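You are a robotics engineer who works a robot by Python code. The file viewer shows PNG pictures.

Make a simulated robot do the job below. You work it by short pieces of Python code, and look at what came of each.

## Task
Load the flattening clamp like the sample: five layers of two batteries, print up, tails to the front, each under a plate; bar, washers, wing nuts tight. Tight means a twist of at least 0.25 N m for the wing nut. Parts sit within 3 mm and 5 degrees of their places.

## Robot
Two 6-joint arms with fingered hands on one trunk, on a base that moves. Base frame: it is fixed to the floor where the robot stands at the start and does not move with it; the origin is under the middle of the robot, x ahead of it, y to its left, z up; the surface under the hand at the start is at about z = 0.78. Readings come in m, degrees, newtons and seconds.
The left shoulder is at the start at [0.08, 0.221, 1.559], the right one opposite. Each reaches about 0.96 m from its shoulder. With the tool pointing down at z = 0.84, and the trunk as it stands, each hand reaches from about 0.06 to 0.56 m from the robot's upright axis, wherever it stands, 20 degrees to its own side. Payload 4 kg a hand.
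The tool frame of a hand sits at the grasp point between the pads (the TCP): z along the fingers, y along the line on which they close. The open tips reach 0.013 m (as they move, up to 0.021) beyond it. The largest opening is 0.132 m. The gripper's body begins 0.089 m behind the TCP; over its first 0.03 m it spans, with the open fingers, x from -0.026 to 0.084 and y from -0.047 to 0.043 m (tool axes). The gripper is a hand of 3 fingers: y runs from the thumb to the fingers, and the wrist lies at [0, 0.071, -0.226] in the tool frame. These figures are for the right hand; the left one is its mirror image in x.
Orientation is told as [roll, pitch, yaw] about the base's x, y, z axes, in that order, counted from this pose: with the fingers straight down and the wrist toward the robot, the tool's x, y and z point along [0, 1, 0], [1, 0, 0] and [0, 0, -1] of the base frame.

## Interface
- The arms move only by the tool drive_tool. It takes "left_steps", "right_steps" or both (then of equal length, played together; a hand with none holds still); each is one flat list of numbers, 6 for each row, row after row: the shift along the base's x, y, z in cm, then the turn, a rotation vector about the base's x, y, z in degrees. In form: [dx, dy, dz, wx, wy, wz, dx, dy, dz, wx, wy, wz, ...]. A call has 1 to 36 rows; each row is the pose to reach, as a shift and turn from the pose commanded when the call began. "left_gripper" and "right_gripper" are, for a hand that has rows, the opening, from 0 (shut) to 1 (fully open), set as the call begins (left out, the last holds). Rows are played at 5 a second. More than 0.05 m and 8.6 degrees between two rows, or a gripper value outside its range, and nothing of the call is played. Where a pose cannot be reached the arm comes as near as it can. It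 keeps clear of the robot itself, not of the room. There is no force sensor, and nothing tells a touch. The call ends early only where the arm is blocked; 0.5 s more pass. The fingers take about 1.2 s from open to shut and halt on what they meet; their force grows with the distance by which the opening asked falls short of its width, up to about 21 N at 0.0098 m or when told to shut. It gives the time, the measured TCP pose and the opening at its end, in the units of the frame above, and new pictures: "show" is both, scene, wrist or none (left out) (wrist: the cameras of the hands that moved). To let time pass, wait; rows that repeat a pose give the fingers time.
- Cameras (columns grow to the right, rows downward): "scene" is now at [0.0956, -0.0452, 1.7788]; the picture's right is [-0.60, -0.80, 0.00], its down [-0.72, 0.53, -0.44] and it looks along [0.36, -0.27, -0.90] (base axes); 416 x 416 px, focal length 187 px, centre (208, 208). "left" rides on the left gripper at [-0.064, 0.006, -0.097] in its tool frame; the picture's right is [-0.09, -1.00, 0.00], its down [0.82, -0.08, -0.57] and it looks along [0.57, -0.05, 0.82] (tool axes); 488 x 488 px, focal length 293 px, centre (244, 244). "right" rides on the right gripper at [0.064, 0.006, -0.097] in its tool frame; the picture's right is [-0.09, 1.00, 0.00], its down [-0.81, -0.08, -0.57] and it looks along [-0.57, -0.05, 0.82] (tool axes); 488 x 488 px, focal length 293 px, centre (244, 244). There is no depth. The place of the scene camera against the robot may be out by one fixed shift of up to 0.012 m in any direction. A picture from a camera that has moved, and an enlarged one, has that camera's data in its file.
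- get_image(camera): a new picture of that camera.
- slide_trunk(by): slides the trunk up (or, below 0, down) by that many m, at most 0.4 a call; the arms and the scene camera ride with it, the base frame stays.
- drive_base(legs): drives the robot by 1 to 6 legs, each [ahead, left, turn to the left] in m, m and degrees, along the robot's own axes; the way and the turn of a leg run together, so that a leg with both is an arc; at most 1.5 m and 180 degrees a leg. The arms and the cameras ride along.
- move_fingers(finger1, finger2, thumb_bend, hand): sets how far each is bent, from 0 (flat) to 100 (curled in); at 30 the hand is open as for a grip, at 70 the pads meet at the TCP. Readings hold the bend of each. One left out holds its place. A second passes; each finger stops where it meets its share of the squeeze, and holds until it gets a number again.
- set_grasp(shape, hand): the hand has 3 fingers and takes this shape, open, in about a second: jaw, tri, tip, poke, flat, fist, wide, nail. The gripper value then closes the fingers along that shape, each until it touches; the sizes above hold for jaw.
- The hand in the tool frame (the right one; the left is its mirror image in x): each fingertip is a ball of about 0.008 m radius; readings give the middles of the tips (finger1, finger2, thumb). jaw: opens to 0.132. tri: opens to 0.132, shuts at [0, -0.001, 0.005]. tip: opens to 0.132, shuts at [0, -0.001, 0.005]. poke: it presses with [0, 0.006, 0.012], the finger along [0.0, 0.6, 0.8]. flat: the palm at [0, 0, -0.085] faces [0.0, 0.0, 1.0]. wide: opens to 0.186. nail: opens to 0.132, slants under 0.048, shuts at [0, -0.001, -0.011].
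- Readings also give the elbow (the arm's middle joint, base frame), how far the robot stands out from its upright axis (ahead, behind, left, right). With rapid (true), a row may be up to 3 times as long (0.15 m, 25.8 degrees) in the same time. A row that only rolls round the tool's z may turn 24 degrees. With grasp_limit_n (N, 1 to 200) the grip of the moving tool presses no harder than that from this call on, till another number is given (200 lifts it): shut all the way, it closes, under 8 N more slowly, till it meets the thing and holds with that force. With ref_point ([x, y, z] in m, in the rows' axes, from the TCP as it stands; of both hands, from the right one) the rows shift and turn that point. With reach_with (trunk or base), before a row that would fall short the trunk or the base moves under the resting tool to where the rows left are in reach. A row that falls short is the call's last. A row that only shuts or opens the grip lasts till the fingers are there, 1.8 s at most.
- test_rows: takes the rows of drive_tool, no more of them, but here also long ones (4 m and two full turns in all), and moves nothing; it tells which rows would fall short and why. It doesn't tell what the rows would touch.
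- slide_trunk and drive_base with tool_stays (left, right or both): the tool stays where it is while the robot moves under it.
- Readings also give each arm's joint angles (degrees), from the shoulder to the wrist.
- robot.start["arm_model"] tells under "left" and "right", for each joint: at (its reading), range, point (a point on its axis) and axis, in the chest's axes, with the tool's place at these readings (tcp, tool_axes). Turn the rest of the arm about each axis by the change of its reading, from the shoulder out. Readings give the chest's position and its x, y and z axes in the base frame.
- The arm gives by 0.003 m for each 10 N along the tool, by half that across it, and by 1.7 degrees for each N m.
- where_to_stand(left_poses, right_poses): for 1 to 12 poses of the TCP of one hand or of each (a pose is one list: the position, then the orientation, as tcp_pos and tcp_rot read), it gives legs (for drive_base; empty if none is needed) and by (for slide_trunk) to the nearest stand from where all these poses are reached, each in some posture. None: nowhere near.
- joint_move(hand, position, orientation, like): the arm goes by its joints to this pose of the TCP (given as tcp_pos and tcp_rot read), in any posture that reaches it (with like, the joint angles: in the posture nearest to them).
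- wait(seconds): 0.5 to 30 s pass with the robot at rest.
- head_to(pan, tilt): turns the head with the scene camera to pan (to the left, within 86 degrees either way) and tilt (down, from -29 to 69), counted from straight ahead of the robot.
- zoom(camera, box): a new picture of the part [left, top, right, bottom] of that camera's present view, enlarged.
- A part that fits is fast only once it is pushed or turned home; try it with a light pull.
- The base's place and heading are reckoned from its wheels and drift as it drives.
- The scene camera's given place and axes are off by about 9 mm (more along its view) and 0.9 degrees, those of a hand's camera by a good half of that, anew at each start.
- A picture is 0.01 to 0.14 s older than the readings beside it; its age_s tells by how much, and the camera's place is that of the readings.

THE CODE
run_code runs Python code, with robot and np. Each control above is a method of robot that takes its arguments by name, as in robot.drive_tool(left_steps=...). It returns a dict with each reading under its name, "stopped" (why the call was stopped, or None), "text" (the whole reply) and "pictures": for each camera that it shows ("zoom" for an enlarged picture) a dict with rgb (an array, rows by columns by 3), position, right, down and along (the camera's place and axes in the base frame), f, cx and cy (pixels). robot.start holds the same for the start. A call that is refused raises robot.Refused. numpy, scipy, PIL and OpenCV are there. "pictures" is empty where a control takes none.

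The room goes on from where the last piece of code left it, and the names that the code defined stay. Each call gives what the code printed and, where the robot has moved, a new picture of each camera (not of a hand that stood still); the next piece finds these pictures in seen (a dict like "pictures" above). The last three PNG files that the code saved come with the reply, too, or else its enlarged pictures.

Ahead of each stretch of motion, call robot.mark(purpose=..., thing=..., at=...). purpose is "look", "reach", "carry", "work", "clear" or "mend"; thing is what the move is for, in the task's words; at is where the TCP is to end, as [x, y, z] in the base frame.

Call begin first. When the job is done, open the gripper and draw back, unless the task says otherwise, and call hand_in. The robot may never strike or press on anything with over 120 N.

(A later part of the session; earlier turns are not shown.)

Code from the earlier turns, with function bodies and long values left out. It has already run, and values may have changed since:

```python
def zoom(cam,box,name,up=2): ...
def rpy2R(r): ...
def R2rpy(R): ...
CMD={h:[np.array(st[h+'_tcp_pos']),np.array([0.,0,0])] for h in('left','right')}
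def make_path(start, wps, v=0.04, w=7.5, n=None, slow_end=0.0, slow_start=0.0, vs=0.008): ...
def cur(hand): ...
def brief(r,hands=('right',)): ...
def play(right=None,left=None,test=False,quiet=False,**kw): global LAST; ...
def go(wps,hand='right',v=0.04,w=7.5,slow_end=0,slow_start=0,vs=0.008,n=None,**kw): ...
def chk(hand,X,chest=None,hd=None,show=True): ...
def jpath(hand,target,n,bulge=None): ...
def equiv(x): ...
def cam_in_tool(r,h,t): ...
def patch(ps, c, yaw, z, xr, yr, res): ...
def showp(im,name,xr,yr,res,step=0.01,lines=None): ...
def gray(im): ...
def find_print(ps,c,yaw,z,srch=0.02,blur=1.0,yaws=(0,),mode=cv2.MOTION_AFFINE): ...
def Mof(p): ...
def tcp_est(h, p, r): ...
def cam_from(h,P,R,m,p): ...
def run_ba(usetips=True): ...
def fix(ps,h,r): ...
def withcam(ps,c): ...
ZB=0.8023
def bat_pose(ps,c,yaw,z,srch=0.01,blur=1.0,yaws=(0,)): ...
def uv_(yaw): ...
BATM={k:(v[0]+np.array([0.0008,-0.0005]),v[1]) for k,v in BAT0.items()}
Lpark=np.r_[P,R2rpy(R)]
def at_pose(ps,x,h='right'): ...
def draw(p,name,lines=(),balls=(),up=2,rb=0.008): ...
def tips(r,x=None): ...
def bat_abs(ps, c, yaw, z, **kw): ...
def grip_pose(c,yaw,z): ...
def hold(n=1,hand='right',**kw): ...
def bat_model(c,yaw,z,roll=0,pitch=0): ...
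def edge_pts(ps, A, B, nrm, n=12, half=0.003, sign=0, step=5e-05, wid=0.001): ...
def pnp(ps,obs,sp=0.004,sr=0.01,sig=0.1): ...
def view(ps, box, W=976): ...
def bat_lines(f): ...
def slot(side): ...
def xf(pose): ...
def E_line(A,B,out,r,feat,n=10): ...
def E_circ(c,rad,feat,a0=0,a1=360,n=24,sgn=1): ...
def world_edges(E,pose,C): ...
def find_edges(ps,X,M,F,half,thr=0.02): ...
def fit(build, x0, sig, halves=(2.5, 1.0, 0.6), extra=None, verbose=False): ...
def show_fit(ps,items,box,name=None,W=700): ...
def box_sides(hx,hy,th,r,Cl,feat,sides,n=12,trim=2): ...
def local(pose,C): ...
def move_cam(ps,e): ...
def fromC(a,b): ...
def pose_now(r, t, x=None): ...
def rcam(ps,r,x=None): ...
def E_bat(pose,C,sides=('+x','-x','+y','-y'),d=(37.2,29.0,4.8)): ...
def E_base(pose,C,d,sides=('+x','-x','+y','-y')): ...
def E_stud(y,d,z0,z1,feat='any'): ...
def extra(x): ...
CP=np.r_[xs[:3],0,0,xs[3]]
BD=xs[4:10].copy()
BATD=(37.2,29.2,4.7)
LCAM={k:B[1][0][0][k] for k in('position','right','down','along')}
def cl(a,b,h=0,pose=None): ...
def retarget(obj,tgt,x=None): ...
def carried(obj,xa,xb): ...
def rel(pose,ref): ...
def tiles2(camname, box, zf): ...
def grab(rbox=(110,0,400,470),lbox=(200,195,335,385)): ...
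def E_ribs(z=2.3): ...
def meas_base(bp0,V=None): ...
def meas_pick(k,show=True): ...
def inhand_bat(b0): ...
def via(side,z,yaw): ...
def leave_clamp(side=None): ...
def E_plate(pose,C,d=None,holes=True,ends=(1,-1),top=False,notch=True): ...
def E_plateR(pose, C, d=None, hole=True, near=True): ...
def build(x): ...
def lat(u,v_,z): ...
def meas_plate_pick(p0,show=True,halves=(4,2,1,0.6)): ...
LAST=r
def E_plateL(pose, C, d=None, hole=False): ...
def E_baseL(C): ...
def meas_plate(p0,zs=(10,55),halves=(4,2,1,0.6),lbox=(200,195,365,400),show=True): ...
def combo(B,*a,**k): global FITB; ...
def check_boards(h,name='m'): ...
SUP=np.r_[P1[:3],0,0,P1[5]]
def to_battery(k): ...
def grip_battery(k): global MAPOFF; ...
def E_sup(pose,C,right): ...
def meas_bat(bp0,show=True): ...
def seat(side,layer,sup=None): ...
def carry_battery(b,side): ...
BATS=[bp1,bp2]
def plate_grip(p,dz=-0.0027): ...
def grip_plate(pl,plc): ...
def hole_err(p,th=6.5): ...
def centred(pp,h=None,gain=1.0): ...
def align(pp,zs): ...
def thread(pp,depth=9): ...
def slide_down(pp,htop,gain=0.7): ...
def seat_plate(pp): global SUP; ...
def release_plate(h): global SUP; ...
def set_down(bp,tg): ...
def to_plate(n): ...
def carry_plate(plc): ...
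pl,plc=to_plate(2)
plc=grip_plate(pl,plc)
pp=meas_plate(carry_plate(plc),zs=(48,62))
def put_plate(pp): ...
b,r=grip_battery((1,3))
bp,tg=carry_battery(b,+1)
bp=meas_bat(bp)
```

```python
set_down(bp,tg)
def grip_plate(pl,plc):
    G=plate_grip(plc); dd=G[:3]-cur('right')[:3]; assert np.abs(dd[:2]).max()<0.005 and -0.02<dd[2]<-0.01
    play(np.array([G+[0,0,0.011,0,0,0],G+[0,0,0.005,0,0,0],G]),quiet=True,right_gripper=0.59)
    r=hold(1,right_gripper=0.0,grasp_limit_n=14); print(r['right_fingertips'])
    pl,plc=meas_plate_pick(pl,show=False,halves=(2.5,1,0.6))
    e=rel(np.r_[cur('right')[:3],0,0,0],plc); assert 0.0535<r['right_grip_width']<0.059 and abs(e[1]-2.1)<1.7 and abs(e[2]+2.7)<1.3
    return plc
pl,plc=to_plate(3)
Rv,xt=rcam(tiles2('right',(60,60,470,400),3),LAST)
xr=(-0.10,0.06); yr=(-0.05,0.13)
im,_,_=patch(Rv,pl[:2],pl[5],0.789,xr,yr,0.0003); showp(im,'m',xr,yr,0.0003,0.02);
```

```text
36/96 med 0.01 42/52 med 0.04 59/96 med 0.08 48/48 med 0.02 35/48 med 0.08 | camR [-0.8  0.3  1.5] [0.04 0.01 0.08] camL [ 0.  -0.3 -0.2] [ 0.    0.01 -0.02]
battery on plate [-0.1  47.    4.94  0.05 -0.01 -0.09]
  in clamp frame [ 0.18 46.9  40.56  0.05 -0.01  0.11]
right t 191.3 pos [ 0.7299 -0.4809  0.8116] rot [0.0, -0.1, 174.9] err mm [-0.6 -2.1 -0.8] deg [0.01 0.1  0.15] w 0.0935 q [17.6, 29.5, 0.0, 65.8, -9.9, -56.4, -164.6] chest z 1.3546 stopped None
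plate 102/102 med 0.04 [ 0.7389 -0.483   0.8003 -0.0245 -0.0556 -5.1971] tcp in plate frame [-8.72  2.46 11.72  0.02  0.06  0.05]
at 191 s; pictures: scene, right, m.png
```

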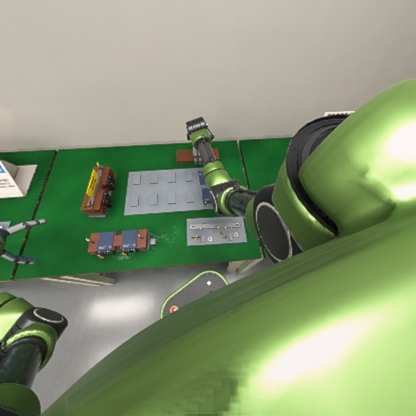

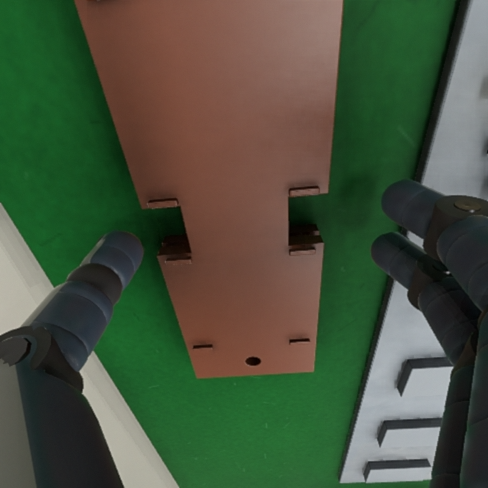

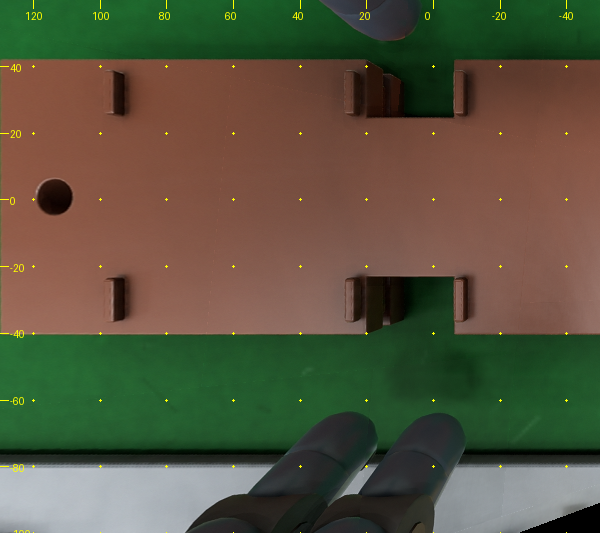

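```python
plc=grip_plate(pl,plc)
pp=meas_plate(carry_plate(plc),zs=(54,64),show=False)
put_plate(pp)
```

```text
right t 194.1 pos [ 0.7317 -0.4805  0.7973] rot [0.2, -0.1, 174.8] err mm [ 0.4 -1.5 -0.7] deg [-0.19  0.12  0.1 ] w 0.0553 q [17.7, 29.7, 0.0, 62.8, -10.2, -53.7, -164.1] chest z 1.3546 stopped None
[[0.0121, 0.0366, 0.0049], [-0.0122, 0.0361, 0.0051], [-0.0002, -0.0349, 0.0042]]
plate 93/102 med 0.04 [ 0.7385 -0.4831  0.8009 -0.0504 -0.3699 -5.0272] tcp in plate frame [-7.37  2.4  -3.55  0.05  0.37 -0.12]
right t 199.9 pos [ 0.3091 -0.0834  0.8863] rot [0.4, -0.6, 174.2] err mm [ 1.1 -0.3  0.3] deg [0.   0.   0.07] w 0.0548 q [-48.5, 19.8, 0.0, 93.6, -39.7, -101.8, -113.2] chest z 1.3526 stopped None
66/76 med 0.02 99/102 med 0.03 85/96 med 0.03 | camR [-0.3  0.1  0. ] [-0.04  0.09  0.08] camL [-0.  -0.3 -0.2] [ 0.01  0.01 -0.  ]
plate in clamp frame [-0.66 -0.12 89.55 -0.33  0.17  0.19] holes [array([-1.01, -0.16, 82.49]), array([-0.35, -0.15, 83.62])]
66/76 med 0.02 87/102 med 0.03 79/96 med 0.05 | camR [-0.4  0.2 -0.1] [0.01 0.12 0.08] camL [-0.  -0.3 -0.2] [ 0.  0. -0.]
plate in clamp frame [-0.53  0.48 75.29 -0.34  0.21  0.18] holes [array([-0.86,  0.44, 68.21]), array([-0.26,  0.44, 69.36])]
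62/76 med 0.02 87/102 med 0.04 85/96 med 0.07 | camR [-0.2  0.3  0.4] [0.04 0.05 0.02] camL [-0.1 -0.3 -0.2] [ 0. -0. -0.]
plate in clamp frame [ 0.56 -0.35 50.86 -0.19  0.24 -0.16] holes [array([ 0.8 , -0.38, 44.03]), array([ 0.26, -0.37, 44.68])]
66/76 med 0.02 93/102 med 0.04 92/96 med 0.06 | camR [0.1 0.3 0.6] [0.04 0.04 0.03] camL [-0.1 -0.3 -0.2] [-0.01 -0.01 -0.01]
plate in clamp frame [ 0.36 -0.17 47.34  0.04  0.02  0.09] holes [array([ 0.21, -0.16, 40.91]), array([ 0.51, -0.16, 40.77])]
at 204 s; pictures: scene, right, m.png, b.png
```

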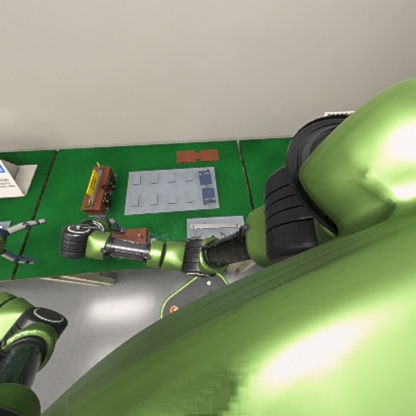

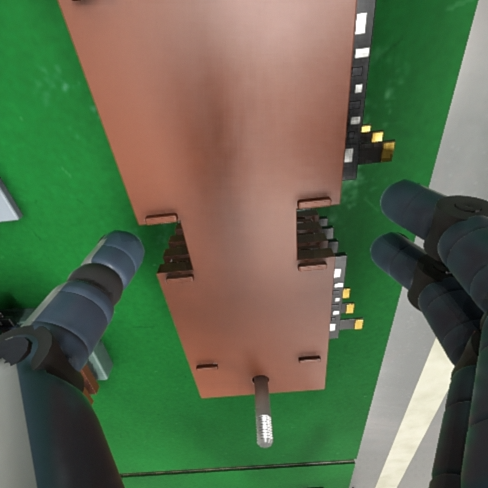

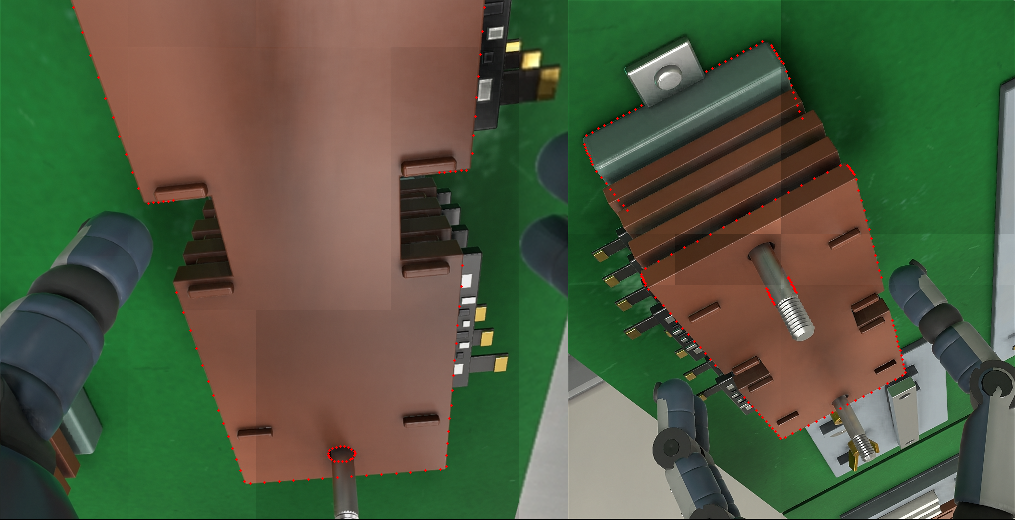

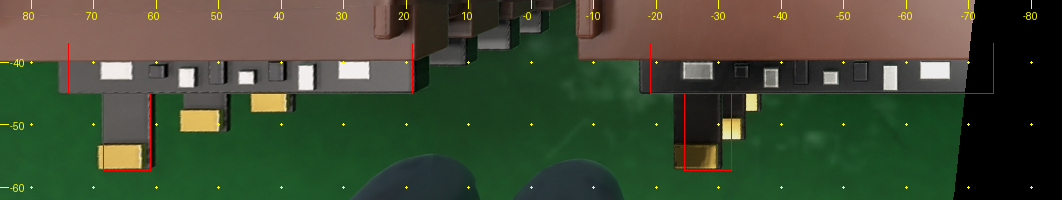

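```python
MAPOFF=np.array([-0.0015,-0.003])
G=grip_pose(BATM[(0,4)][0]+MAPOFF,BATM[(0,4)][1],0.8005)
m=chk('right',np.array([G,G+[0,0,0.016,0,0,0],G+[0,0.03,0.045,0,0,0]]))
assert min(m)>=6
to_battery((0,4)); b,r=grip_battery((0,4))
bp,tg=carry_battery(b,-1); bp=meas_bat(bp)
set_down(bp,tg);
```

```text
right [7, 7, 11] last q [  10   -8    0  120  -13  -74 -161]
right t 208.9 pos [ 0.4743 -0.503   0.8134] rot [0.4, -0.2, 174.9] err mm [-2.  -0.7 -1.1] deg [-0.38  0.24  0.07] w 0.0936 q [15.3, -10.5, 0.0, 117.3, -10.6, -68.2, -164.6] chest z 1.3533 stopped None
pick (0, 4) 45/48 med 0.02 [ 0.4812 -0.4943  0.8019 -0.1628  0.0132 -5.222 ] map diff [-2.  -3.6] print cc 0.98
right t 211.1 pos [ 0.4753 -0.5034  0.7993] rot [0.4, -0.2, 174.9] err mm [-1.2 -0.8 -1.6] deg [-0.38  0.24  0.12] w 0.0787 q [15.4, -10.7, 0.0, 115.2, -10.7, -66.0, -164.2] chest z 1.3533 stopped None
in hand 45/48 med 0.02 [ 4.03  9.05  1.46  0.02 -0.16  0.26]
right t 215.2 pos [ 0.3067 -0.1424  0.8566] rot [0.1, -0.4, 175.0] err mm [-0.1 -1.   0. ] deg [-0.06  0.25  0.36] w 0.0783 q [-46.5, 10.0, 0.0, 101.9, -39.0, -98.9, -113.9] chest z 1.3528 stopped None
68/84 med 0.04 42/52 med 0.04 57/96 med 0.08 43/48 med 0.03 40/48 med 0.06 | camR [ 0.2  0.5 -0. ] [ 0.04 -0.03  0.06] camL [ 0.1 -0.2 -0.2] [-0.01  0.01 -0.02]
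battery on plate [  0.21 -46.27  10.3   -0.85   0.23   0.34]
66/84 med 0.04 42/52 med 0.02 76/96 med 0.07 48/48 med 0.04 48/48 med 0.04 | camR [0.2 0.6 0.8] [0.   0.04 0.09] camL [-0.1 -0.2 -0.4] [-0.05  0.01 -0.  ]
battery on plate [ -0.8  -45.27   6.19   3.06  -0.02   0.25]
  in clamp frame [ -0.37 -45.44  53.53   3.06  -0.02   0.34]
Traceback (most recent call last):
  File "code78", line 7, in <module>
    set_down(bp,tg);
    ~~~~~~~~^^^^^^^
  File "code72", line 14, in set_down
    assert abs(c[0])<1.8 and abs(abs(c[1])-46.5)<1.8 and abs(e[2]-4.8)<0.6 and np.abs(e[3:5]).max()<0.7 and abs(e[5])<1.5
           ^^^^^^^^^^^^^^^^^^^^^^^^^^^^^^^^^^^^^^^^^^^^^^^^^^^^^^^^^^^^^^^^^^^^^^^^^^^^^^^^^^^^^^^^^^^^^^^^^^^^^^^^^^^^^^
AssertionError
at 217 s; pictures: scene, right, m.png
```

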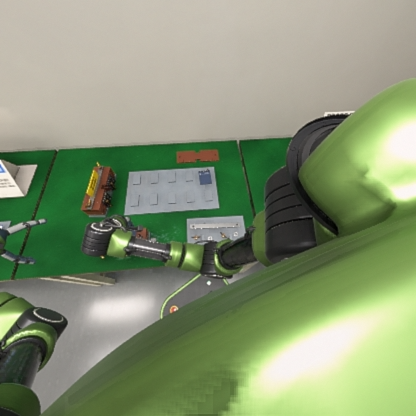

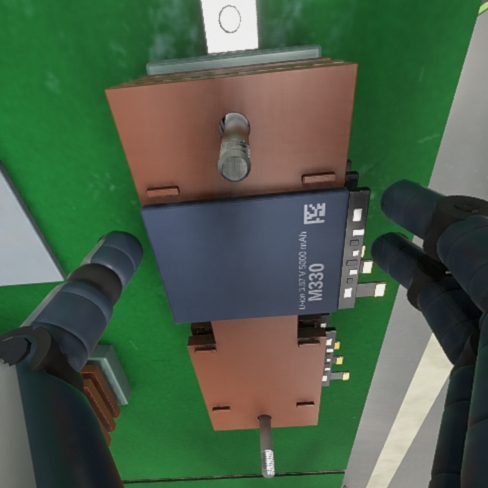

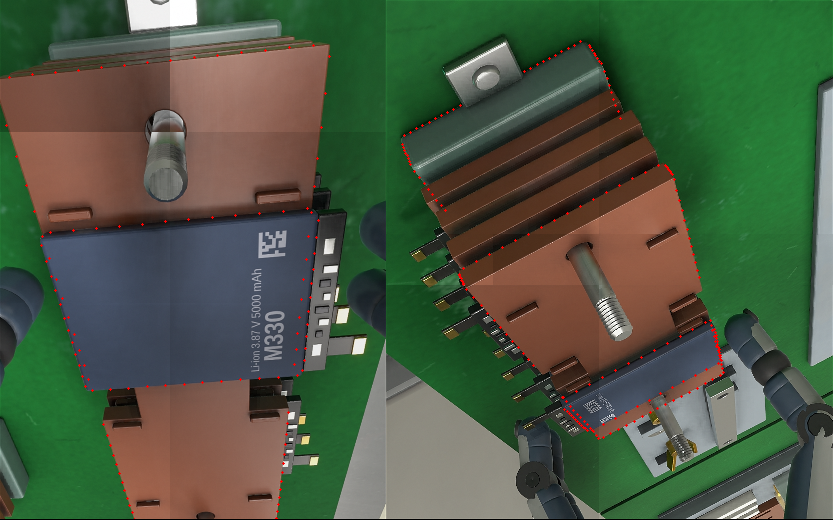

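```python
robot.mark(purpose='mend',thing='battery resting on a rib',at=list(cur('right')[:3]+[0,-0.0017,0]))
r=hold(1,right_gripper=0.0,grasp_limit_n=8)
X=cur('right')+np.r_[-0.0017*uv_(CP[5])[1]+0.0004*uv_(CP[5])[0],0,0,0,0]
play(np.array([(X+cur('right'))/2+[0,0,0.0008,0,0,0],X+[0,0,0.0008,0,0,0],X]))
b=meas_bat(np.r_[cl(-0.4,-47,53.4),2,0,CP[5]+0.2])
```

```text
right t 218.7 pos [ 0.3062 -0.1398  0.8502] rot [0.0, -0.4, 174.9] err mm [-0.1  0.9 -0.9] deg [0.04 0.24 0.26] w 0.0782 q [-46.7, 9.9, 0.0, 101.2, -39.0, -98.3, -113.2] chest z 1.3528 stopped None
right t 219.6 pos [ 0.3075 -0.1423  0.8514] rot [0.0, -0.4, 175.0] err mm [1.  0.1 0.3] deg [0.04 0.24 0.36] w 0.0781 q [-46.6, 9.7, 0.0, 101.4, -38.9, -98.3, -113.3] chest z 1.3528 stopped None
65/84 med 0.03 42/52 med 0.03 68/96 med 0.08 46/48 med 0.03 37/48 med 0.05 | camR [1.1 0.3 0.4] [-0.02 -0.01  0.26] camL [-0.8 -0.2 -0.3] [-0.03  0.    0.18]
battery on plate [  0.39 -46.71   6.32   2.32  -0.05   0.51]
at 220 s; pictures: scene, right, m.png
```

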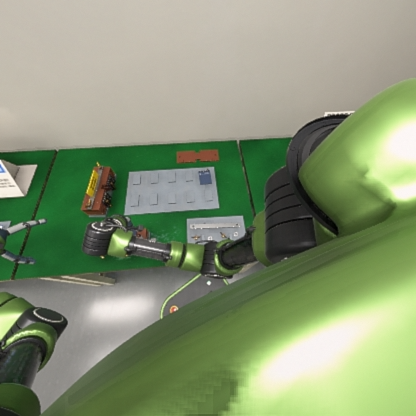

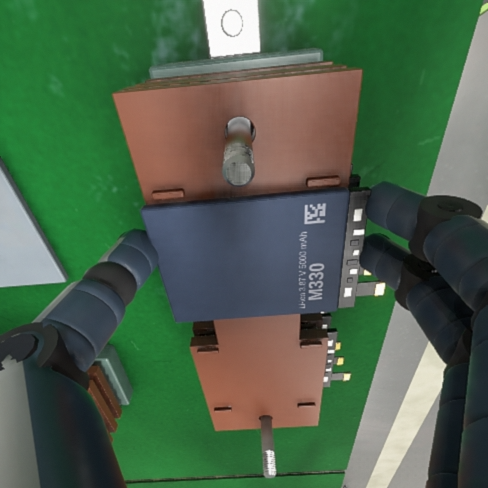

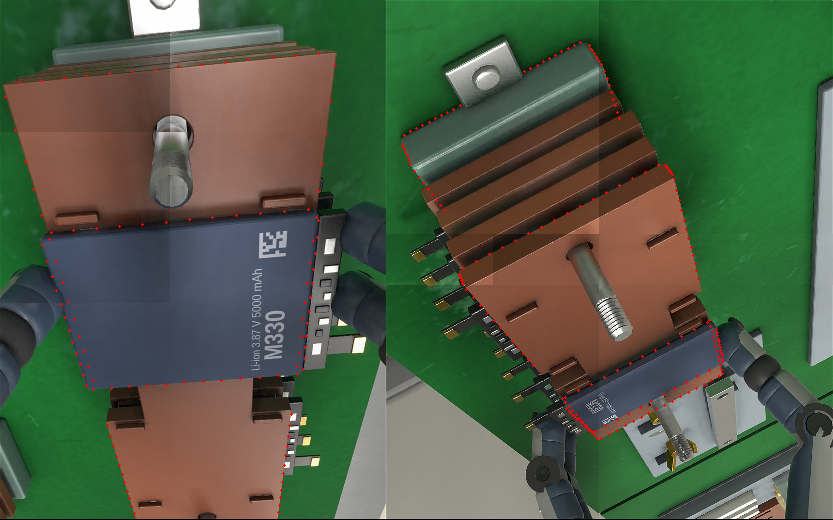

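```python
robot.mark(purpose='clear',thing='battery',at=list(cur('right')[:3]))
hold(1,right_gripper=0.715,quiet=True)
def refit_sup():
    global SUP
    Rv,Lv,xt=grab((110,0,400,420),(200,195,355,385))
    def build(x):
        Rr=move_cam(Rv,x[:6]); L=move_cam(Lv,x[6:12]); p=np.r_[x[12:15],0,0,x[15]]; CLf=L[0]['position']
        return [(Rr,E_sup(p,Rr[0]['position'],cur('right')[1]>-0.1),p),(L,E_baseL(CLf)+E_stud(BD[2],BD,58,66),CP),(L,E_plateL(p,CLf),p)]
    x,q=fit(build,np.r_[np.zeros(12),SUP[:3],SUP[5]],np.r_[[.0012]*3,[.12]*3,[.0002]*3,[.03]*3,.001,.0005,.0001,.5],halves=(2,1,0.6))
    SUP=np.r_[x[12:15],0,0,x[15]]; print('plate',q,np.round(rel(SUP,CP),2))
refit_sup()
b=meas_bat(np.r_[cl(0.3,-46.9,52.1),0,0,CP[5]+0.3]); print(np.round(rel(b,CP),2))
```

```text
plate 65/84 med 0.03 66/76 med 0.03 72/96 med 0.07 [-0.09 -0.06 47.39  0.    0.   -0.21]
65/84 med 0.04 42/52 med 0.03 73/96 med 0.07 48/48 med 0.03 43/48 med 0.02 | camR [0.  0.1 0.2] [0.01 0.07 0.05] camL [ 0.  -0.2 -0.5] [-0.05  0.01 -0.02]
battery on plate [  0.69 -47.39   4.69   0.2   -0.01   0.56]
[  0.43 -47.45  52.07   0.2   -0.01   0.35]
at 221 s; pictures: scene, right, m.png
```

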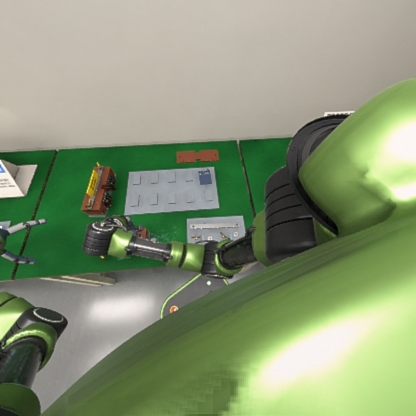

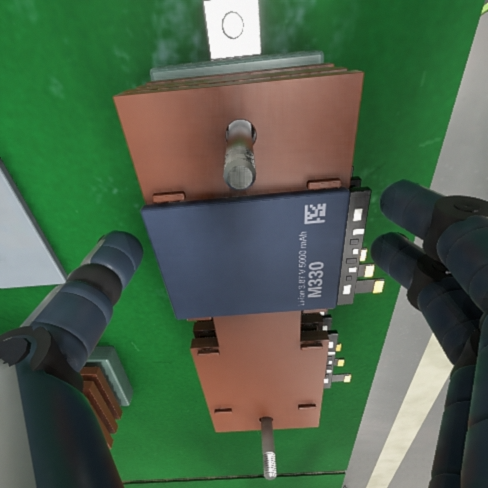

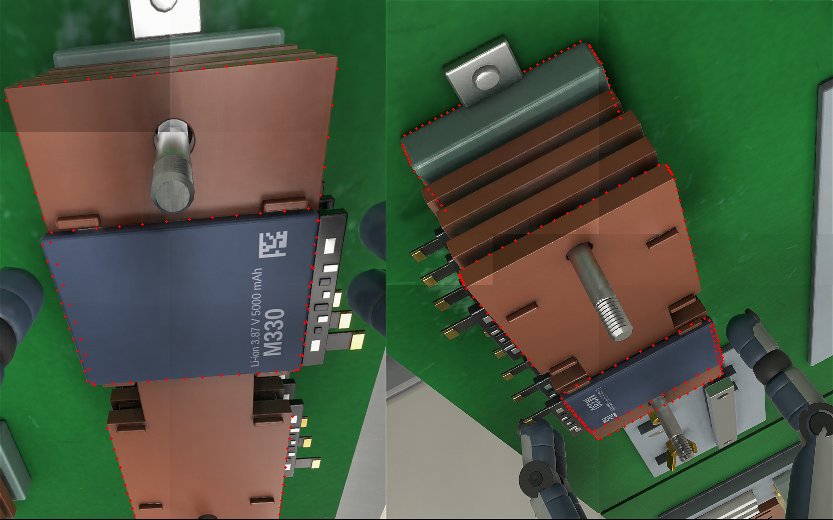

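```python
BATS.append(b)
k=(1,4); cR=BATM[k][0]+np.array([-0.0007,-0.004])
GR=np.array([cR[0]+0.012,cR[1]+0.003,0.8010,0,0,175.5])
chk('right',np.array([GR+[0,0,0.014,0,0,0],GR,GR+[0.008,0,0,0,0,0],GR+[0.008,0,0.02,0,0,0]]))
tgL=seat(1,0); XP=np.r_[tgL[:2]-0.004*uv_(CP[5])[0],tgL[2]+0.005,0,0,CP[5]]
chk('right',np.array([XP,XP+[0,0,0.02,0,0,0],XP+[0.06,-0.07,0.04,0,0,0]]))
G0=GR+[0.008,0,0,0,0,0]
wps=[G0+[0,0,0.02,0,0,0],[0.59,-0.46,0.86,0,0,150],[0.58,-0.40,0.875,0,-14,85],[0.56,-0.33,0.88,0,-32,35],[0.49,-0.22,0.885,0,-26,5],[0.39,-0.115,0.885,0,-10,-5],XP+[0,0,0.016,0,0,0],XP]
X=make_path(G0,wps,v=0.04,w=7.8,slow_start=0.005,slow_end=0.005); print(len(X)); chk('right',X);
```

```text
right [5, 6, 6, 5] last q [  17    9    0   96   -9  -67 -167]
right [1, -1, -11] last q [ -26   30    0   79   42 -126   76]
36
right [5, 5, 6, 14, 23, 31, 30, 25, 20, 15, 11, 7, 3, -1, -4, -7, -9, -9, -10, -9, -8, -8, -8, -9, -10, -11, -10, -10, -10, -8, -7, -4, -2, 0, 1, 1] last q [ -35   33    0   67   40 -114   77]
at 221 s; pictures: none, as the robot has not moved
```

```python
c_=np.array(LAST['chest position'])
for cz in (1.41,1.425,1.44):
    ch=np.r_[c_[:2],cz]; print(cz)
    chk('right',np.array([GR+[0,0,0.014,0,0,0],GR,XP,XP+[0,0,0.02,0,0,0],[0.731,-0.481,0.792,0,0,174.7],[0.731,-0.481,0.815,0,0,174.7]]),ch)
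    chk('right',np.array([[0.738,-0.481,0.780,0,0,174.7]]),ch); chk('left',np.array([Lpark]),ch)
ch=np.r_[c_[:2],1.42]
wps=[G0+[0,0,0.018,0,0,0],[0.585,-0.46,0.845,0,0,150],[0.57,-0.40,0.855,0,-14,85],[0.56,-0.33,0.86,0,-30,35],[0.50,-0.22,0.872,0,-27,5],[0.39,-0.115,0.882,0,-16,-5],XP+[0,0,0.018,0,-3,0],XP]
X=make_path(G0,wps,v=0.04,w=7.9,slow_start=0.005,slow_end=0.005); print(len(X)); chk('right',X,ch);
```

```text
1.41
right [7, 7, 9, 6, 11, 10] last q [  18   32    0   52  -11  -45 -162]
right [13] last q [  18   37    0   38  -14  -36 -159]
left [19] last q [ 29  28   0  65  65 -96 105]
1.425
right [7, 8, 11, 8, 13, 11] last q [  18   33    0   48  -12  -42 -161]
right [15] last q [  18   39    0   30  -16  -31 -157]
left [20] last q [ 29  28   0  62  65 -95 102]
1.44
right [8, 9, 14, 10, 15, 12] last q [  18   34    0   43  -13  -39 -160]
right [14] last q [  18   45    0   16  -21  -23 -151]
left [22] last q [ 29  28   0  59  65 -93 100]
35
right [8, 7, 10, 21, 31, 41, 39, 34, 29, 24, 19, 15, 12, 9, 6, 4, 3, 3, 3, 4, 4, 4, 3, 3, 3, 3, 3, 3, 3, 4, 6, 8, 9, 10, 10] last q [ -35   33    0   55   37 -105   70]
at 221 s; pictures: none, as the robot has not moved
```

```python
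robot.mark(purpose='reach',thing='reversed battery',at=list(GR[:3]))
z0=LAST['chest position'][2]
r=robot.slide_trunk(by=0.07,tool_stays='left'); LAST=r; CMD['right'][0]=CMD['right'][0]+[0,0,0.07]; brief(r,('right','left'))
x=cur('right')
X=make_path(x,[[0.42,-0.21,0.905,0,0,173],[GR[0]-0.015,GR[1]+0.02,0.85,0,0,174],GR+[0,0,0.014,0,0,0]],v=0.045,slow_end=0.004)
r=play(X,test=True)
assert 'every row' in r['text']
play(X,right_gripper=0.83)
BATM[k]=(cR,177.9); bR=meas_pick(k)
Rv,xt=rcam(tiles2('right',(60,130,420,340),3),LAST)
xr=(-0.07,0.07); yr=(-0.05,0.05)
im,_,_=patch(Rv,bR[:2]+xt[:2]-cur('right')[:2],-5.2,0.7975,xr,yr,0.00025); showp(im,'p',xr,yr,0.00025,0.01);
```

```text
right t 222.4 pos [ 0.3056 -0.1424  0.9214] rot [0.0, -0.4, 174.9] err mm [-0.9  0.   0.3] deg [0.04 0.24 0.26] w 0.0927 q [-46.6, 9.6, 0.0, 101.4, -38.9, -98.2, -113.2] chest z 1.4243 stopped None
left t 222.4 pos [0.3398 0.1765 0.9007] rot [14.4, 24.0, 150.8] err mm [-0.3  0.3 -1.7] deg [-0.05  0.01 -0.32] w 0.132 q [29.3, 27.7, 0.0, 62.7, 65.4, -95.4, 102.3] chest z 1.4243 stopped None
every row is in reach
right fingertips at the last pose, as now bent (base frame): [[0.539, -0.501, 0.81], [0.54, -0.477, 0.81], [0.65, -0.498, 0.811]]
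right t 225.8 pos [ 0.5956 -0.4938  0.8141] rot [0.1, 0.0, 175.4] err mm [ 1.  -0.8 -0.9] deg [-0.1   0.01 -0.1 ] w 0.1077 q [17.1, 6.8, 0.0, 87.2, -10.0, -55.0, -164.4] chest z 1.4237 stopped None
pick (1, 4) 39/48 med 0.05 [  0.5817  -0.4959   0.8017   0.3096  -0.0909 177.9717] map diff [-0.8  0. ] print cc 0.97
at 226 s; pictures: scene, right, p.png
```

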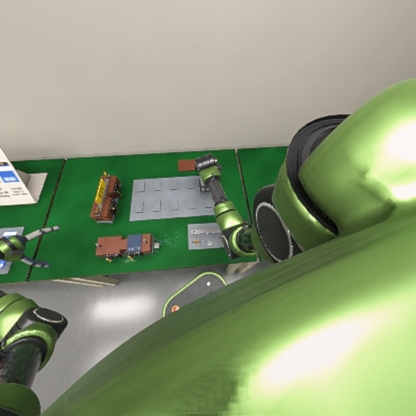

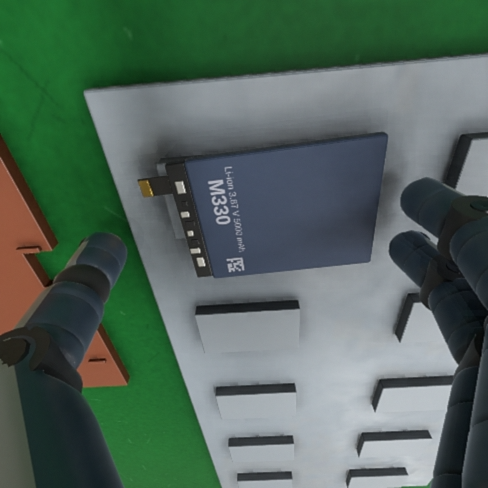

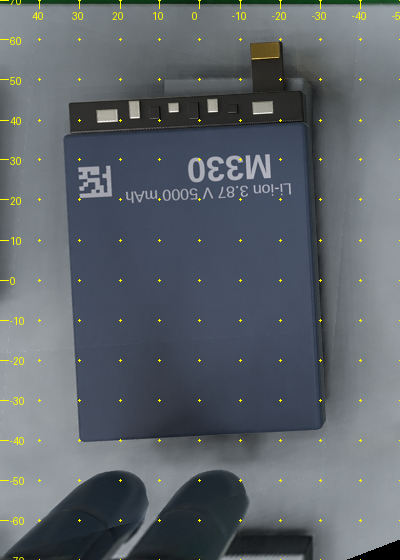

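```python
G=np.array([cur('right')[0],bR[1]+0.0018,bR[2]-0.0012,0,0,175.5])
play(np.array([G+[0,0,0.010,0,0,0],G+[0,0,0.004,0,0,0],G]),quiet=True)
G0=G+[0.002,0,0,0,0,0]
r=play(np.array([G0]*7),right_gripper=0.0,grasp_limit_n=9); print(r['right_fingertips'])
Rv=move_cam(at_pose(tiles2('right',(110,150,400,330),3),cur('right')),np.zeros(6))
o=bat_pose(Rv,G0[:2]-0.003*uv_(-4.5)[0],175.5,ZB,0.012,1.0,(-3,0,3)); print(o)
bH=inhand_bat(np.r_[o[0],bR[2],0,0,o[1]])
show_fit(Rv,[(E_bat(bH,Rv[0]['position'],d=BATD),bH)],[90,150,420,340],'p',660);
```

```text
right t 228.8 pos [ 0.5968 -0.4952  0.8003] rot [0.1, 0.1, 175.4] err mm [ 0.2 -1.7 -0.3] deg [-0.11 -0.09 -0.1 ] w 0.0782 q [17.1, 7.2, 0.0, 84.3, -10.4, -52.6, -163.9] chest z 1.4237 stopped None
[[0.0114, 0.0485, 0.0052], [-0.0128, 0.0487, 0.0048], [-0.0005, -0.0478, 0.004]]
(array([ 0.5920933 , -0.49678239]), np.float64(178.25537128996265), np.float64(0.9885135985373253), 0.9584805015706556)
in hand 39/48 med 0.03 [  -4.15   -2.41    0.46    0.77    0.08 -177.27]
at 229 s; pictures: scene, right, p.png
```

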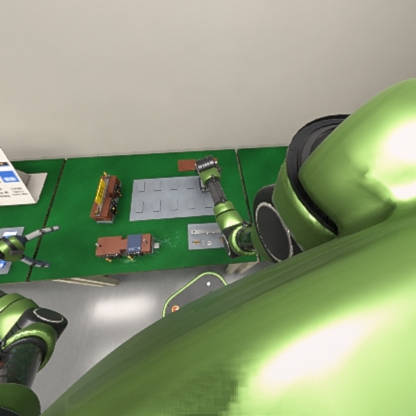

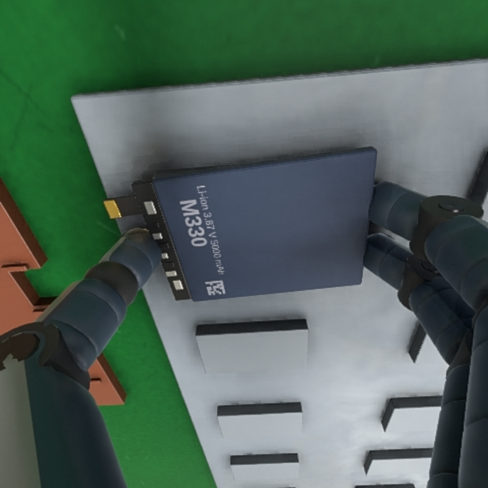

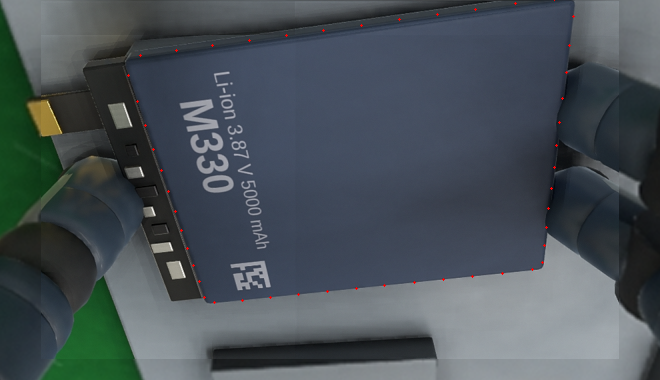

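```python
robot.mark(purpose='carry',thing='reversed battery',at=list(XP[:3]))
xa=cur('right'); r=go([xa+[0,0,0.014,0,0,0]],v=0.008); print(r['right_fingertips'])
bH=inhand_bat(carried(bH,xa,cur('right')))
zoom('right',[105,195,195,285],'t1',up=1);
tgL=seat(1,0); tgL[:2]+=0.0003*uv_(CP[5])[1]
XP=retarget(bH,np.r_[tgL[:2],tgL[2]+0.007,0,0,tgL[5]]); XP[5]=(XP[5]+180)%360-180; XP[3:5]=0; print(np.round(XP,4))
x=cur('right')
wps=[[0.585,-0.46,0.842,0,0,150],[0.57,-0.40,0.852,0,-16,85],[0.56,-0.33,0.858,0,-34,35],[0.50,-0.22,0.87,0,-32,3],[0.39,-0.115,0.882,0,-20,XP[5]],XP+[0,0,0.019,0,-4,0],XP]
X=make_path(x,wps,v=0.04,w=7.9,slow_end=0.004); print(len(X)); chk('right',X); r=play(X[:36],test=True)
```

```text
right t 230.2 pos [ 0.597  -0.4947  0.8145] rot [0.1, 0.1, 175.4] err mm [ 0.4 -1.2 -0.1] deg [-0.11 -0.09 -0.1 ] w 0.0782 q [17.2, 7.0, 0.0, 86.9, -10.0, -54.9, -164.5] chest z 1.4237 stopped None
[[0.0114, 0.0485, 0.0052], [-0.0128, 0.0487, 0.0048], [-0.0005, -0.0478, 0.004]]
in hand 40/48 med 0.03 [  -4.1    -2.45    0.47    0.58    0.06 -177.23]
[ 0.3155 -0.0419  0.8586  0.      0.     -8.1754]
33
right [12, 22, 32, 42, 40, 34, 29, 24, 20, 16, 13, 10, 8, 6, 6, 6, 7, 8, 9, 9, 8, 8, 8, 8, 7, 6, 6, 7, 8, 10, 11, 12, 12] last q [ -35   32    0   56   38 -103   72]
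every row is in reach
right fingertips at the last pose, as now bent (base frame): [[0.365, -0.038, 0.854], [0.362, -0.061, 0.854], [0.268, -0.036, 0.854]]
at 230 s; pictures: scene, right, t1.png
```

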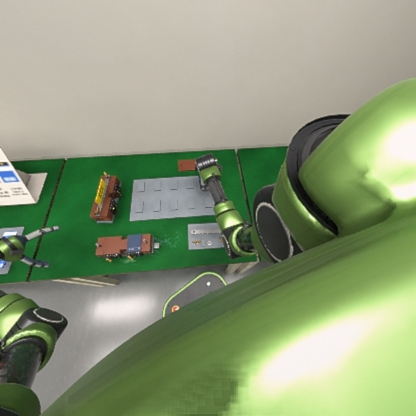

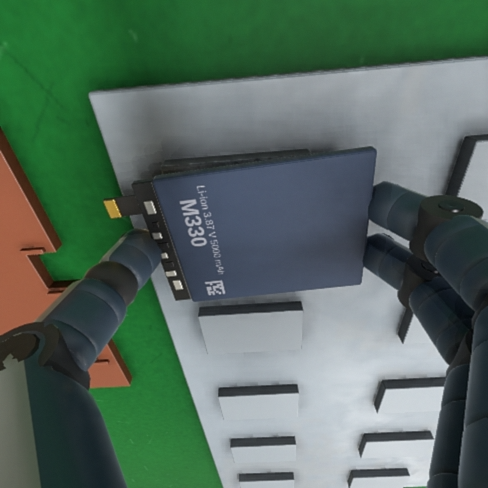

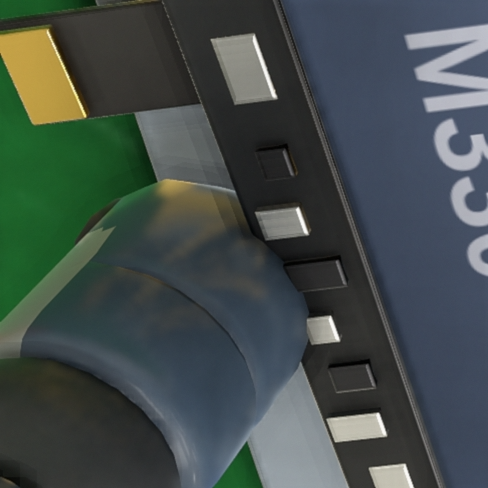

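```python
wps=[[0.585,-0.46,0.842,0,0,150],[0.57,-0.40,0.853,0,-16,85],[0.56,-0.33,0.862,0,-35,35],[0.50,-0.22,0.882,0,-35,3],[0.39,-0.11,0.902,0,-24,XP[5]],XP+[0,0,0.022,0,-5,0],XP]
X=make_path(x,wps,v=0.04,w=7.9,slow_end=0.004); print(len(X)); chk('right',X)
low=[]
for xx in X[-14:]:
    Rx=rpy2R(xx[3:]); P_=[xx[:3]+Rx@np.array(t) for t in ([0,-0.048,0.011],[0.018,-0.055,0.005],[0.012,0.048,0.011],[-0.012,0.048,0.011])]
    low.append([np.round(local(CP,p_)*1000).astype(int).tolist() for p_ in P_[:2]])
print(low)
r=play(X,test=True); assert 'every row' in r['text'] and len(X)<=36
xa=cur('right'); r=play(X); assert r['right_grip_width']>0.076
def recal_left():
    # the left camera has ridden a trunk move: fit it to base and studs again
    global LCAM
    Lv=move_cam(withcam(tiles2('left',(200,195,355,385),6),LCAM),np.zeros(6))
    def build(x):
        L=move_cam(Lv,x); C=L[0]['position']; return [(L,E_baseL(C)+E_stud(BD[2],BD,58,66),CP),(L,E_plateL(SUP,C),SUP)]
    x,q=fit(build,np.zeros(6),[.002]*3+[.3]*3,halves=(4,2,1,0.6)); print('left cam',q,np.round(x[:3]*1000,1),np.round(x[3:],2))
    L=move_cam(Lv,x); LCAM={k_:L[0][k_] for k_ in('position','right','down','along')}
recal_left()
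bp=carried(bH,xa,cur('right')); bp=meas_bat(bp)
```

```text
34
right [12, 22, 32, 41, 40, 35, 30, 25, 21, 17, 14, 11, 8, 6, 6, 6, 7, 8, 9, 9, 9, 8, 8, 8, 8, 7, 6, 5, 6, 7, 9, 11, 12, 12] last q [ -35   32    0   56   38 -103   72]
[[[227, -215, 29], [210, -205, 30]], [[211, -189, 34], [196, -176, 34]], [[191, -159, 39], [177, -144, 40]], [[166, -125, 45], [154, -109, 46]], [[139, -95, 52], [128, -78, 53]], [[108, -68, 59], [98, -50, 61]], [[75, -43, 67], [67, -25, 69]], [[42, -19, 72], [34, 0, 75]], [[9, 5, 74], [1, 24, 77]], [[-24, 29, 72], [-31, 47, 76]], [[-48, 45, 68], [-55, 64, 73]], [[-52, 47, 57], [-58, 65, 63]], [[-52, 47, 50], [-58, 65, 56]], [[-52, 47, 48], [-58, 65, 54]]]
every row is in reach
right fingertips at the last pose, as now bent (base frame): [[0.365, -0.038, 0.854], [0.362, -0.061, 0.854], [0.268, -0.036, 0.854]]
right t 237.4 pos [ 0.3158 -0.0434  0.8574] rot [0.1, -0.3, -8.1] err mm [ 0.3 -1.5 -1.2] deg [ 0.06 -0.31  0.08] w 0.0781 q [-35.0, 31.2, 0.0, 59.0, 37.7, -103.6, 73.0] chest z 1.4243 stopped None
left cam 66/76 med 0.03 63/96 med 0.06 [-0.4 -0.  -0.9] [-0.06  0.01  0.01]
50/96 med 0.06 42/52 med 0.04 64/96 med 0.06 44/48 med 0.03 28/48 med 0.09 | camR [ 0.1 -2.4  0.3] [-0.16 -0.13  0.15] camL [-0.  0.  0.] [ 0. -0.  0.]
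battery on plate [ 0.79 44.67 12.   -0.75 -0.24  0.06]
at 237 s; pictures: scene, right, m.png
```

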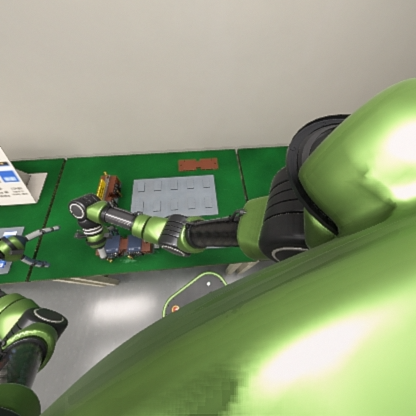

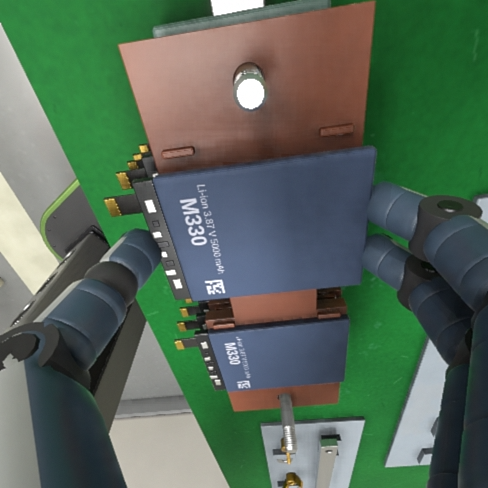

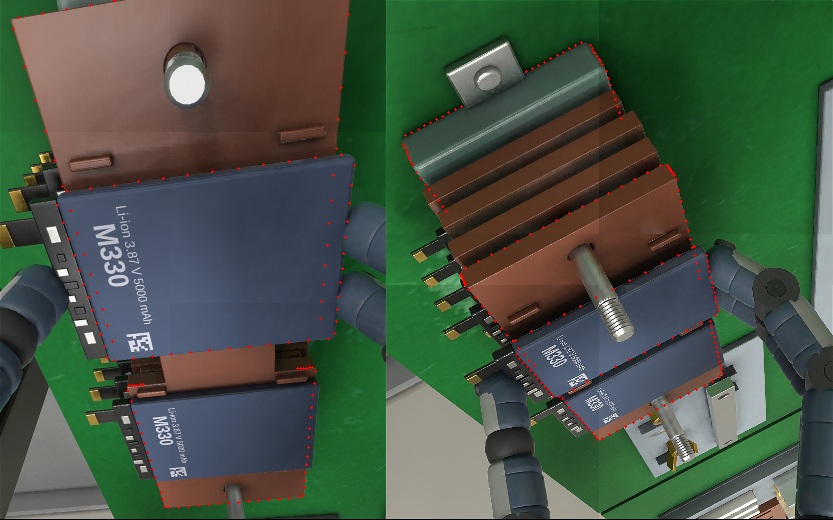

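```python
tg=np.r_[cl(0,46.7,4.8,SUP),0,0,SUP[5]]
xa=cur('right'); X1=retarget(bp,np.r_[tg[:2],tg[2]+0.004,bp[3:6]])
play(np.array([X1+[0,0,0.002,0,0,0],X1]),quiet=True)
bp=meas_bat(carried(bp,xa,X1))
e=rel(bp,SUP); assert abs(e[1]-46.7)<1.6
t2=np.r_[(bp[:2]*0.3+tg[:2]*0.7),tg[2]+0.0003,bp[3:6]]; X2=retarget(bp,t2)
play(np.array([X2+[0,0,0.002,0,0,0],X2]),quiet=True)
robot.mark(purpose='clear',thing='battery',at=list(X2[:3]))
hold(1,right_gripper=0.715,quiet=True)
refit_sup(); b=meas_bat(tg); print(np.round(rel(b,CP),2))
Rparts=withcam(tiles2('right',(240,400,380,488),6),FITB[0][0][0])
```

```text
49/96 med 0.05 42/52 med 0.03 61/96 med 0.07 43/48 med 0.04 39/48 med 0.09 | camR [ 0.2 -2.9  0.4] [-0.06 -0.05  0.07] camL [0.1 0.1 0. ] [ 0.   -0.01  0.  ]
battery on plate [-0.26 47.31  9.46 -0.7  -0.13  0.05]
plate 41/96 med 0.05 65/76 med 0.02 60/96 med 0.06 [-0.08 -0.05 47.4   0.    0.   -0.19]
48/96 med 0.06 42/52 med 0.03 62/96 med 0.06 47/48 med 0.03 43/48 med 0.09 | camR [-0.  -3.   0.9] [-0.01 -0.19  0.1 ] camL [ 0.  0. -0.] [-0.   -0.02  0.01]
battery on plate [ 0.21 46.12  5.13 -0.03 -0.    0.03]
[ 0.28 46.07 52.53 -0.03 -0.   -0.16]
at 241 s; pictures: scene, right, m.png
```

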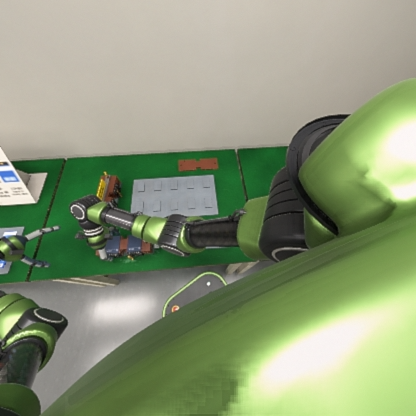

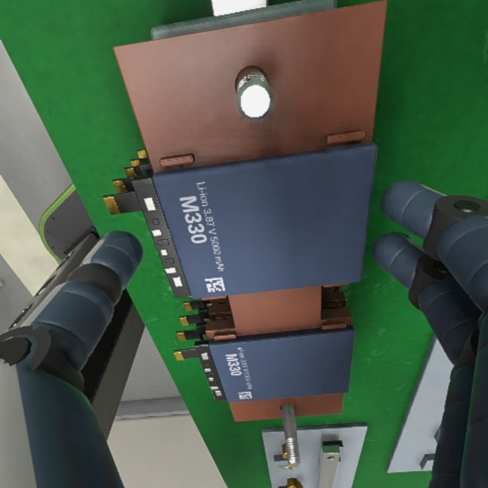

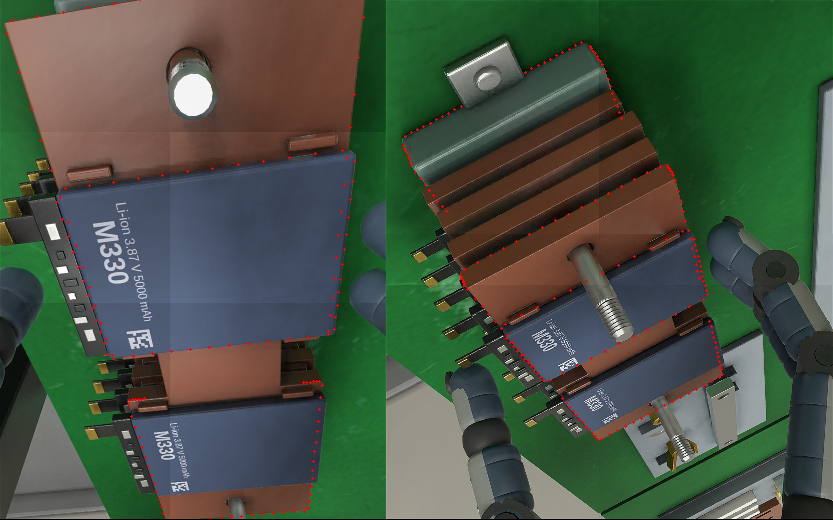

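```python
BATS.append(b)
x=cur('right'); X=make_path(x,[x+[0,0,0.015,0,0,0],x+[0.0,-0.006,0.036,0,-5,0]],v=0.02,slow_start=0.006); chk('right',X)
play(X)
robot.mark(purpose='reach',thing='last plate',at=[0.738,-0.481,0.78])
r=robot.set_grasp(shape='nail',hand='right'); LAST=r; print(r['right_shape'],r['right_grip_width'],r['right_fingertips'],r['right_bend'])
x=cur('right'); X=make_path(x,[x+[0.006,-0.012,0.008,0,-4,0]],n=5); chk('right',X)
r=play(X,right_gripper=0.36); print(r['right_shape'],r['right_grip_width'],r['right_fingertips'],r['right_bend'])
Lv=withcam(tiles2('left',(240,290,380,430),6),LCAM)
draw(view(Lv,[240,290,380,430],760),'m',balls=tips(r),up=1);
```

```text
right [13, 12, 10, 9, 8] last q [ -36   29    0   68   34 -107   77]
right t 242.3 pos [ 0.3145 -0.0464  0.8871] rot [-0.1, -5.1, -8.1] err mm [-0.6 -0.2  0.1] deg [-0.11 -0.08  0.07] w 0.0942 q [-36.8, 28.8, 0.0, 68.5, 34.2, -107.2, 77.6] chest z 1.4243 stopped None
nail 0.1316 [[0.0122, 0.073, 0.0052], [-0.0124, 0.0745, 0.0049], [0.0001, -0.0738, 0.0039]] [31.0, 30.0, 30.0]
right [8, 7, 7, 7, 6] last q [ -37   27    0   73   31 -109   78]
right t 244.9 pos [ 0.3208 -0.0591  0.8934] rot [-0.2, -8.9, -8.0] err mm [-0.3 -0.9 -1.6] deg [-0.18  0.13  0.14] w 0.0538 q [-37.2, 26.5, 0.0, 74.0, 30.9, -108.9, 78.5] chest z 1.4243 stopped None
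nail 0.0538 [[0.012, 0.0326, -0.0082], [-0.0115, 0.0326, -0.0072], [-0.0001, -0.0347, -0.0072]] [58.0, 58.0, 48.0]
at 245 s; pictures: scene, right, m.png
```

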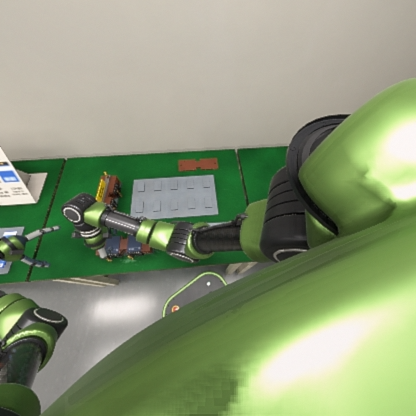

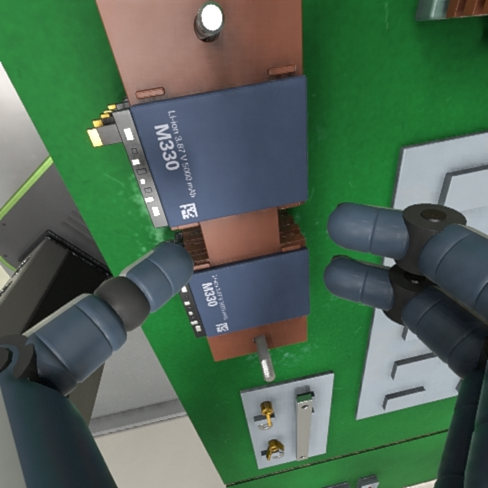

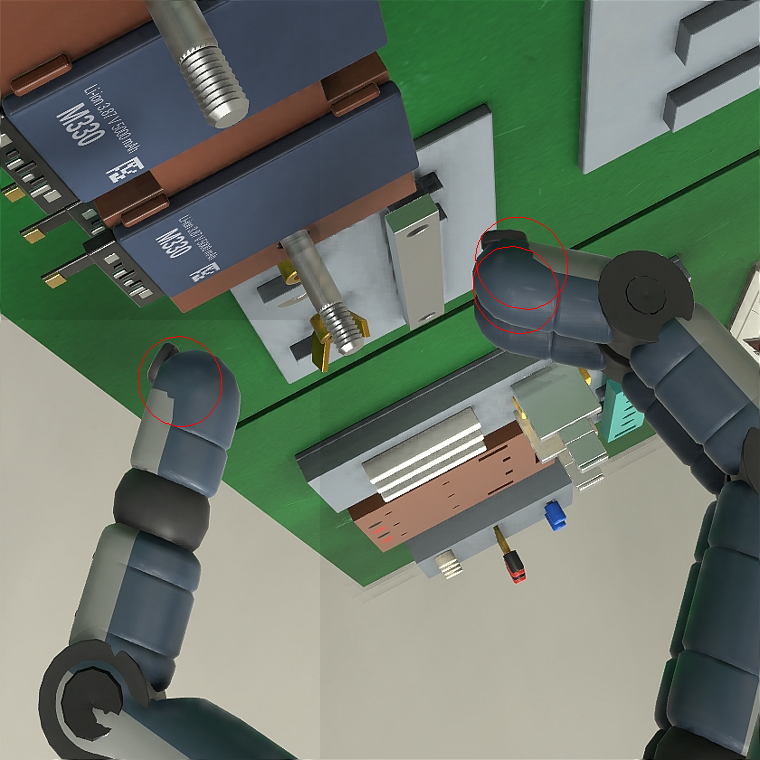

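```python
r=robot.set_grasp(shape='jaw',hand='right'); LAST=r
p5=np.r_[0.7385,-0.4828,0.7898,0,0,-5.22]; G=plate_grip(p5)
x=cur('right')
wps=[[0.40,-0.12,0.903,0,-25,-6],[0.50,-0.22,0.885,0,-35,5],[0.57,-0.32,0.865,0,-35,35],[0.62,-0.39,0.855,0,-16,85],[0.69,-0.455,0.84,0,0,150],G+[0,0.001,0.024,0,0,0]]
X=make_path(x,wps,v=0.045,w=8.0,slow_end=0.002); print(len(X)); chk('right',X)
r=play(X,test=True); assert 'every row' in r['text'] and len(X)<=36
play(X,right_gripper=0.59)
pl,plc=meas_plate_pick(p5); print(LAST['right_fingertips'])
```

```text
30
right [6, 5, 4, 5, 6, 7, 8, 8, 8, 9, 10, 9, 8, 8, 8, 10, 13, 17, 20, 25, 29, 34, 40, 45, 47, 38, 28, 18, 12, 11] last q [  18   33    0   47  -12  -42 -161]
every row is in reach
right fingertips at the last pose, as now bent (base frame): [[0.656, -0.485, 0.806], [0.659, -0.461, 0.806], [0.801, -0.486, 0.806]]
right t 253.3 pos [ 0.7303 -0.4782  0.8104] rot [0.3, -0.4, 174.5] err mm [-0.4  0.6 -0.7] deg [-0.26  0.43 -0.28] w 0.078 q [17.5, 31.7, 0.0, 50.2, -12.4, -43.7, -160.7] chest z 1.4232 stopped None
plate 1/102 med 0.32 [ 0.7388 -0.4828  0.7898  0.0087 -0.0003 -5.784 ] tcp in plate frame [-8.44  2.96 21.02 -0.01  0.    0.27]
[[0.0129, 0.0469, 0.0046], [-0.0123, 0.0474, 0.0046], [0.0003, -0.0479, 0.0044]]
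at 253 s; pictures: scene, right, p.png
```

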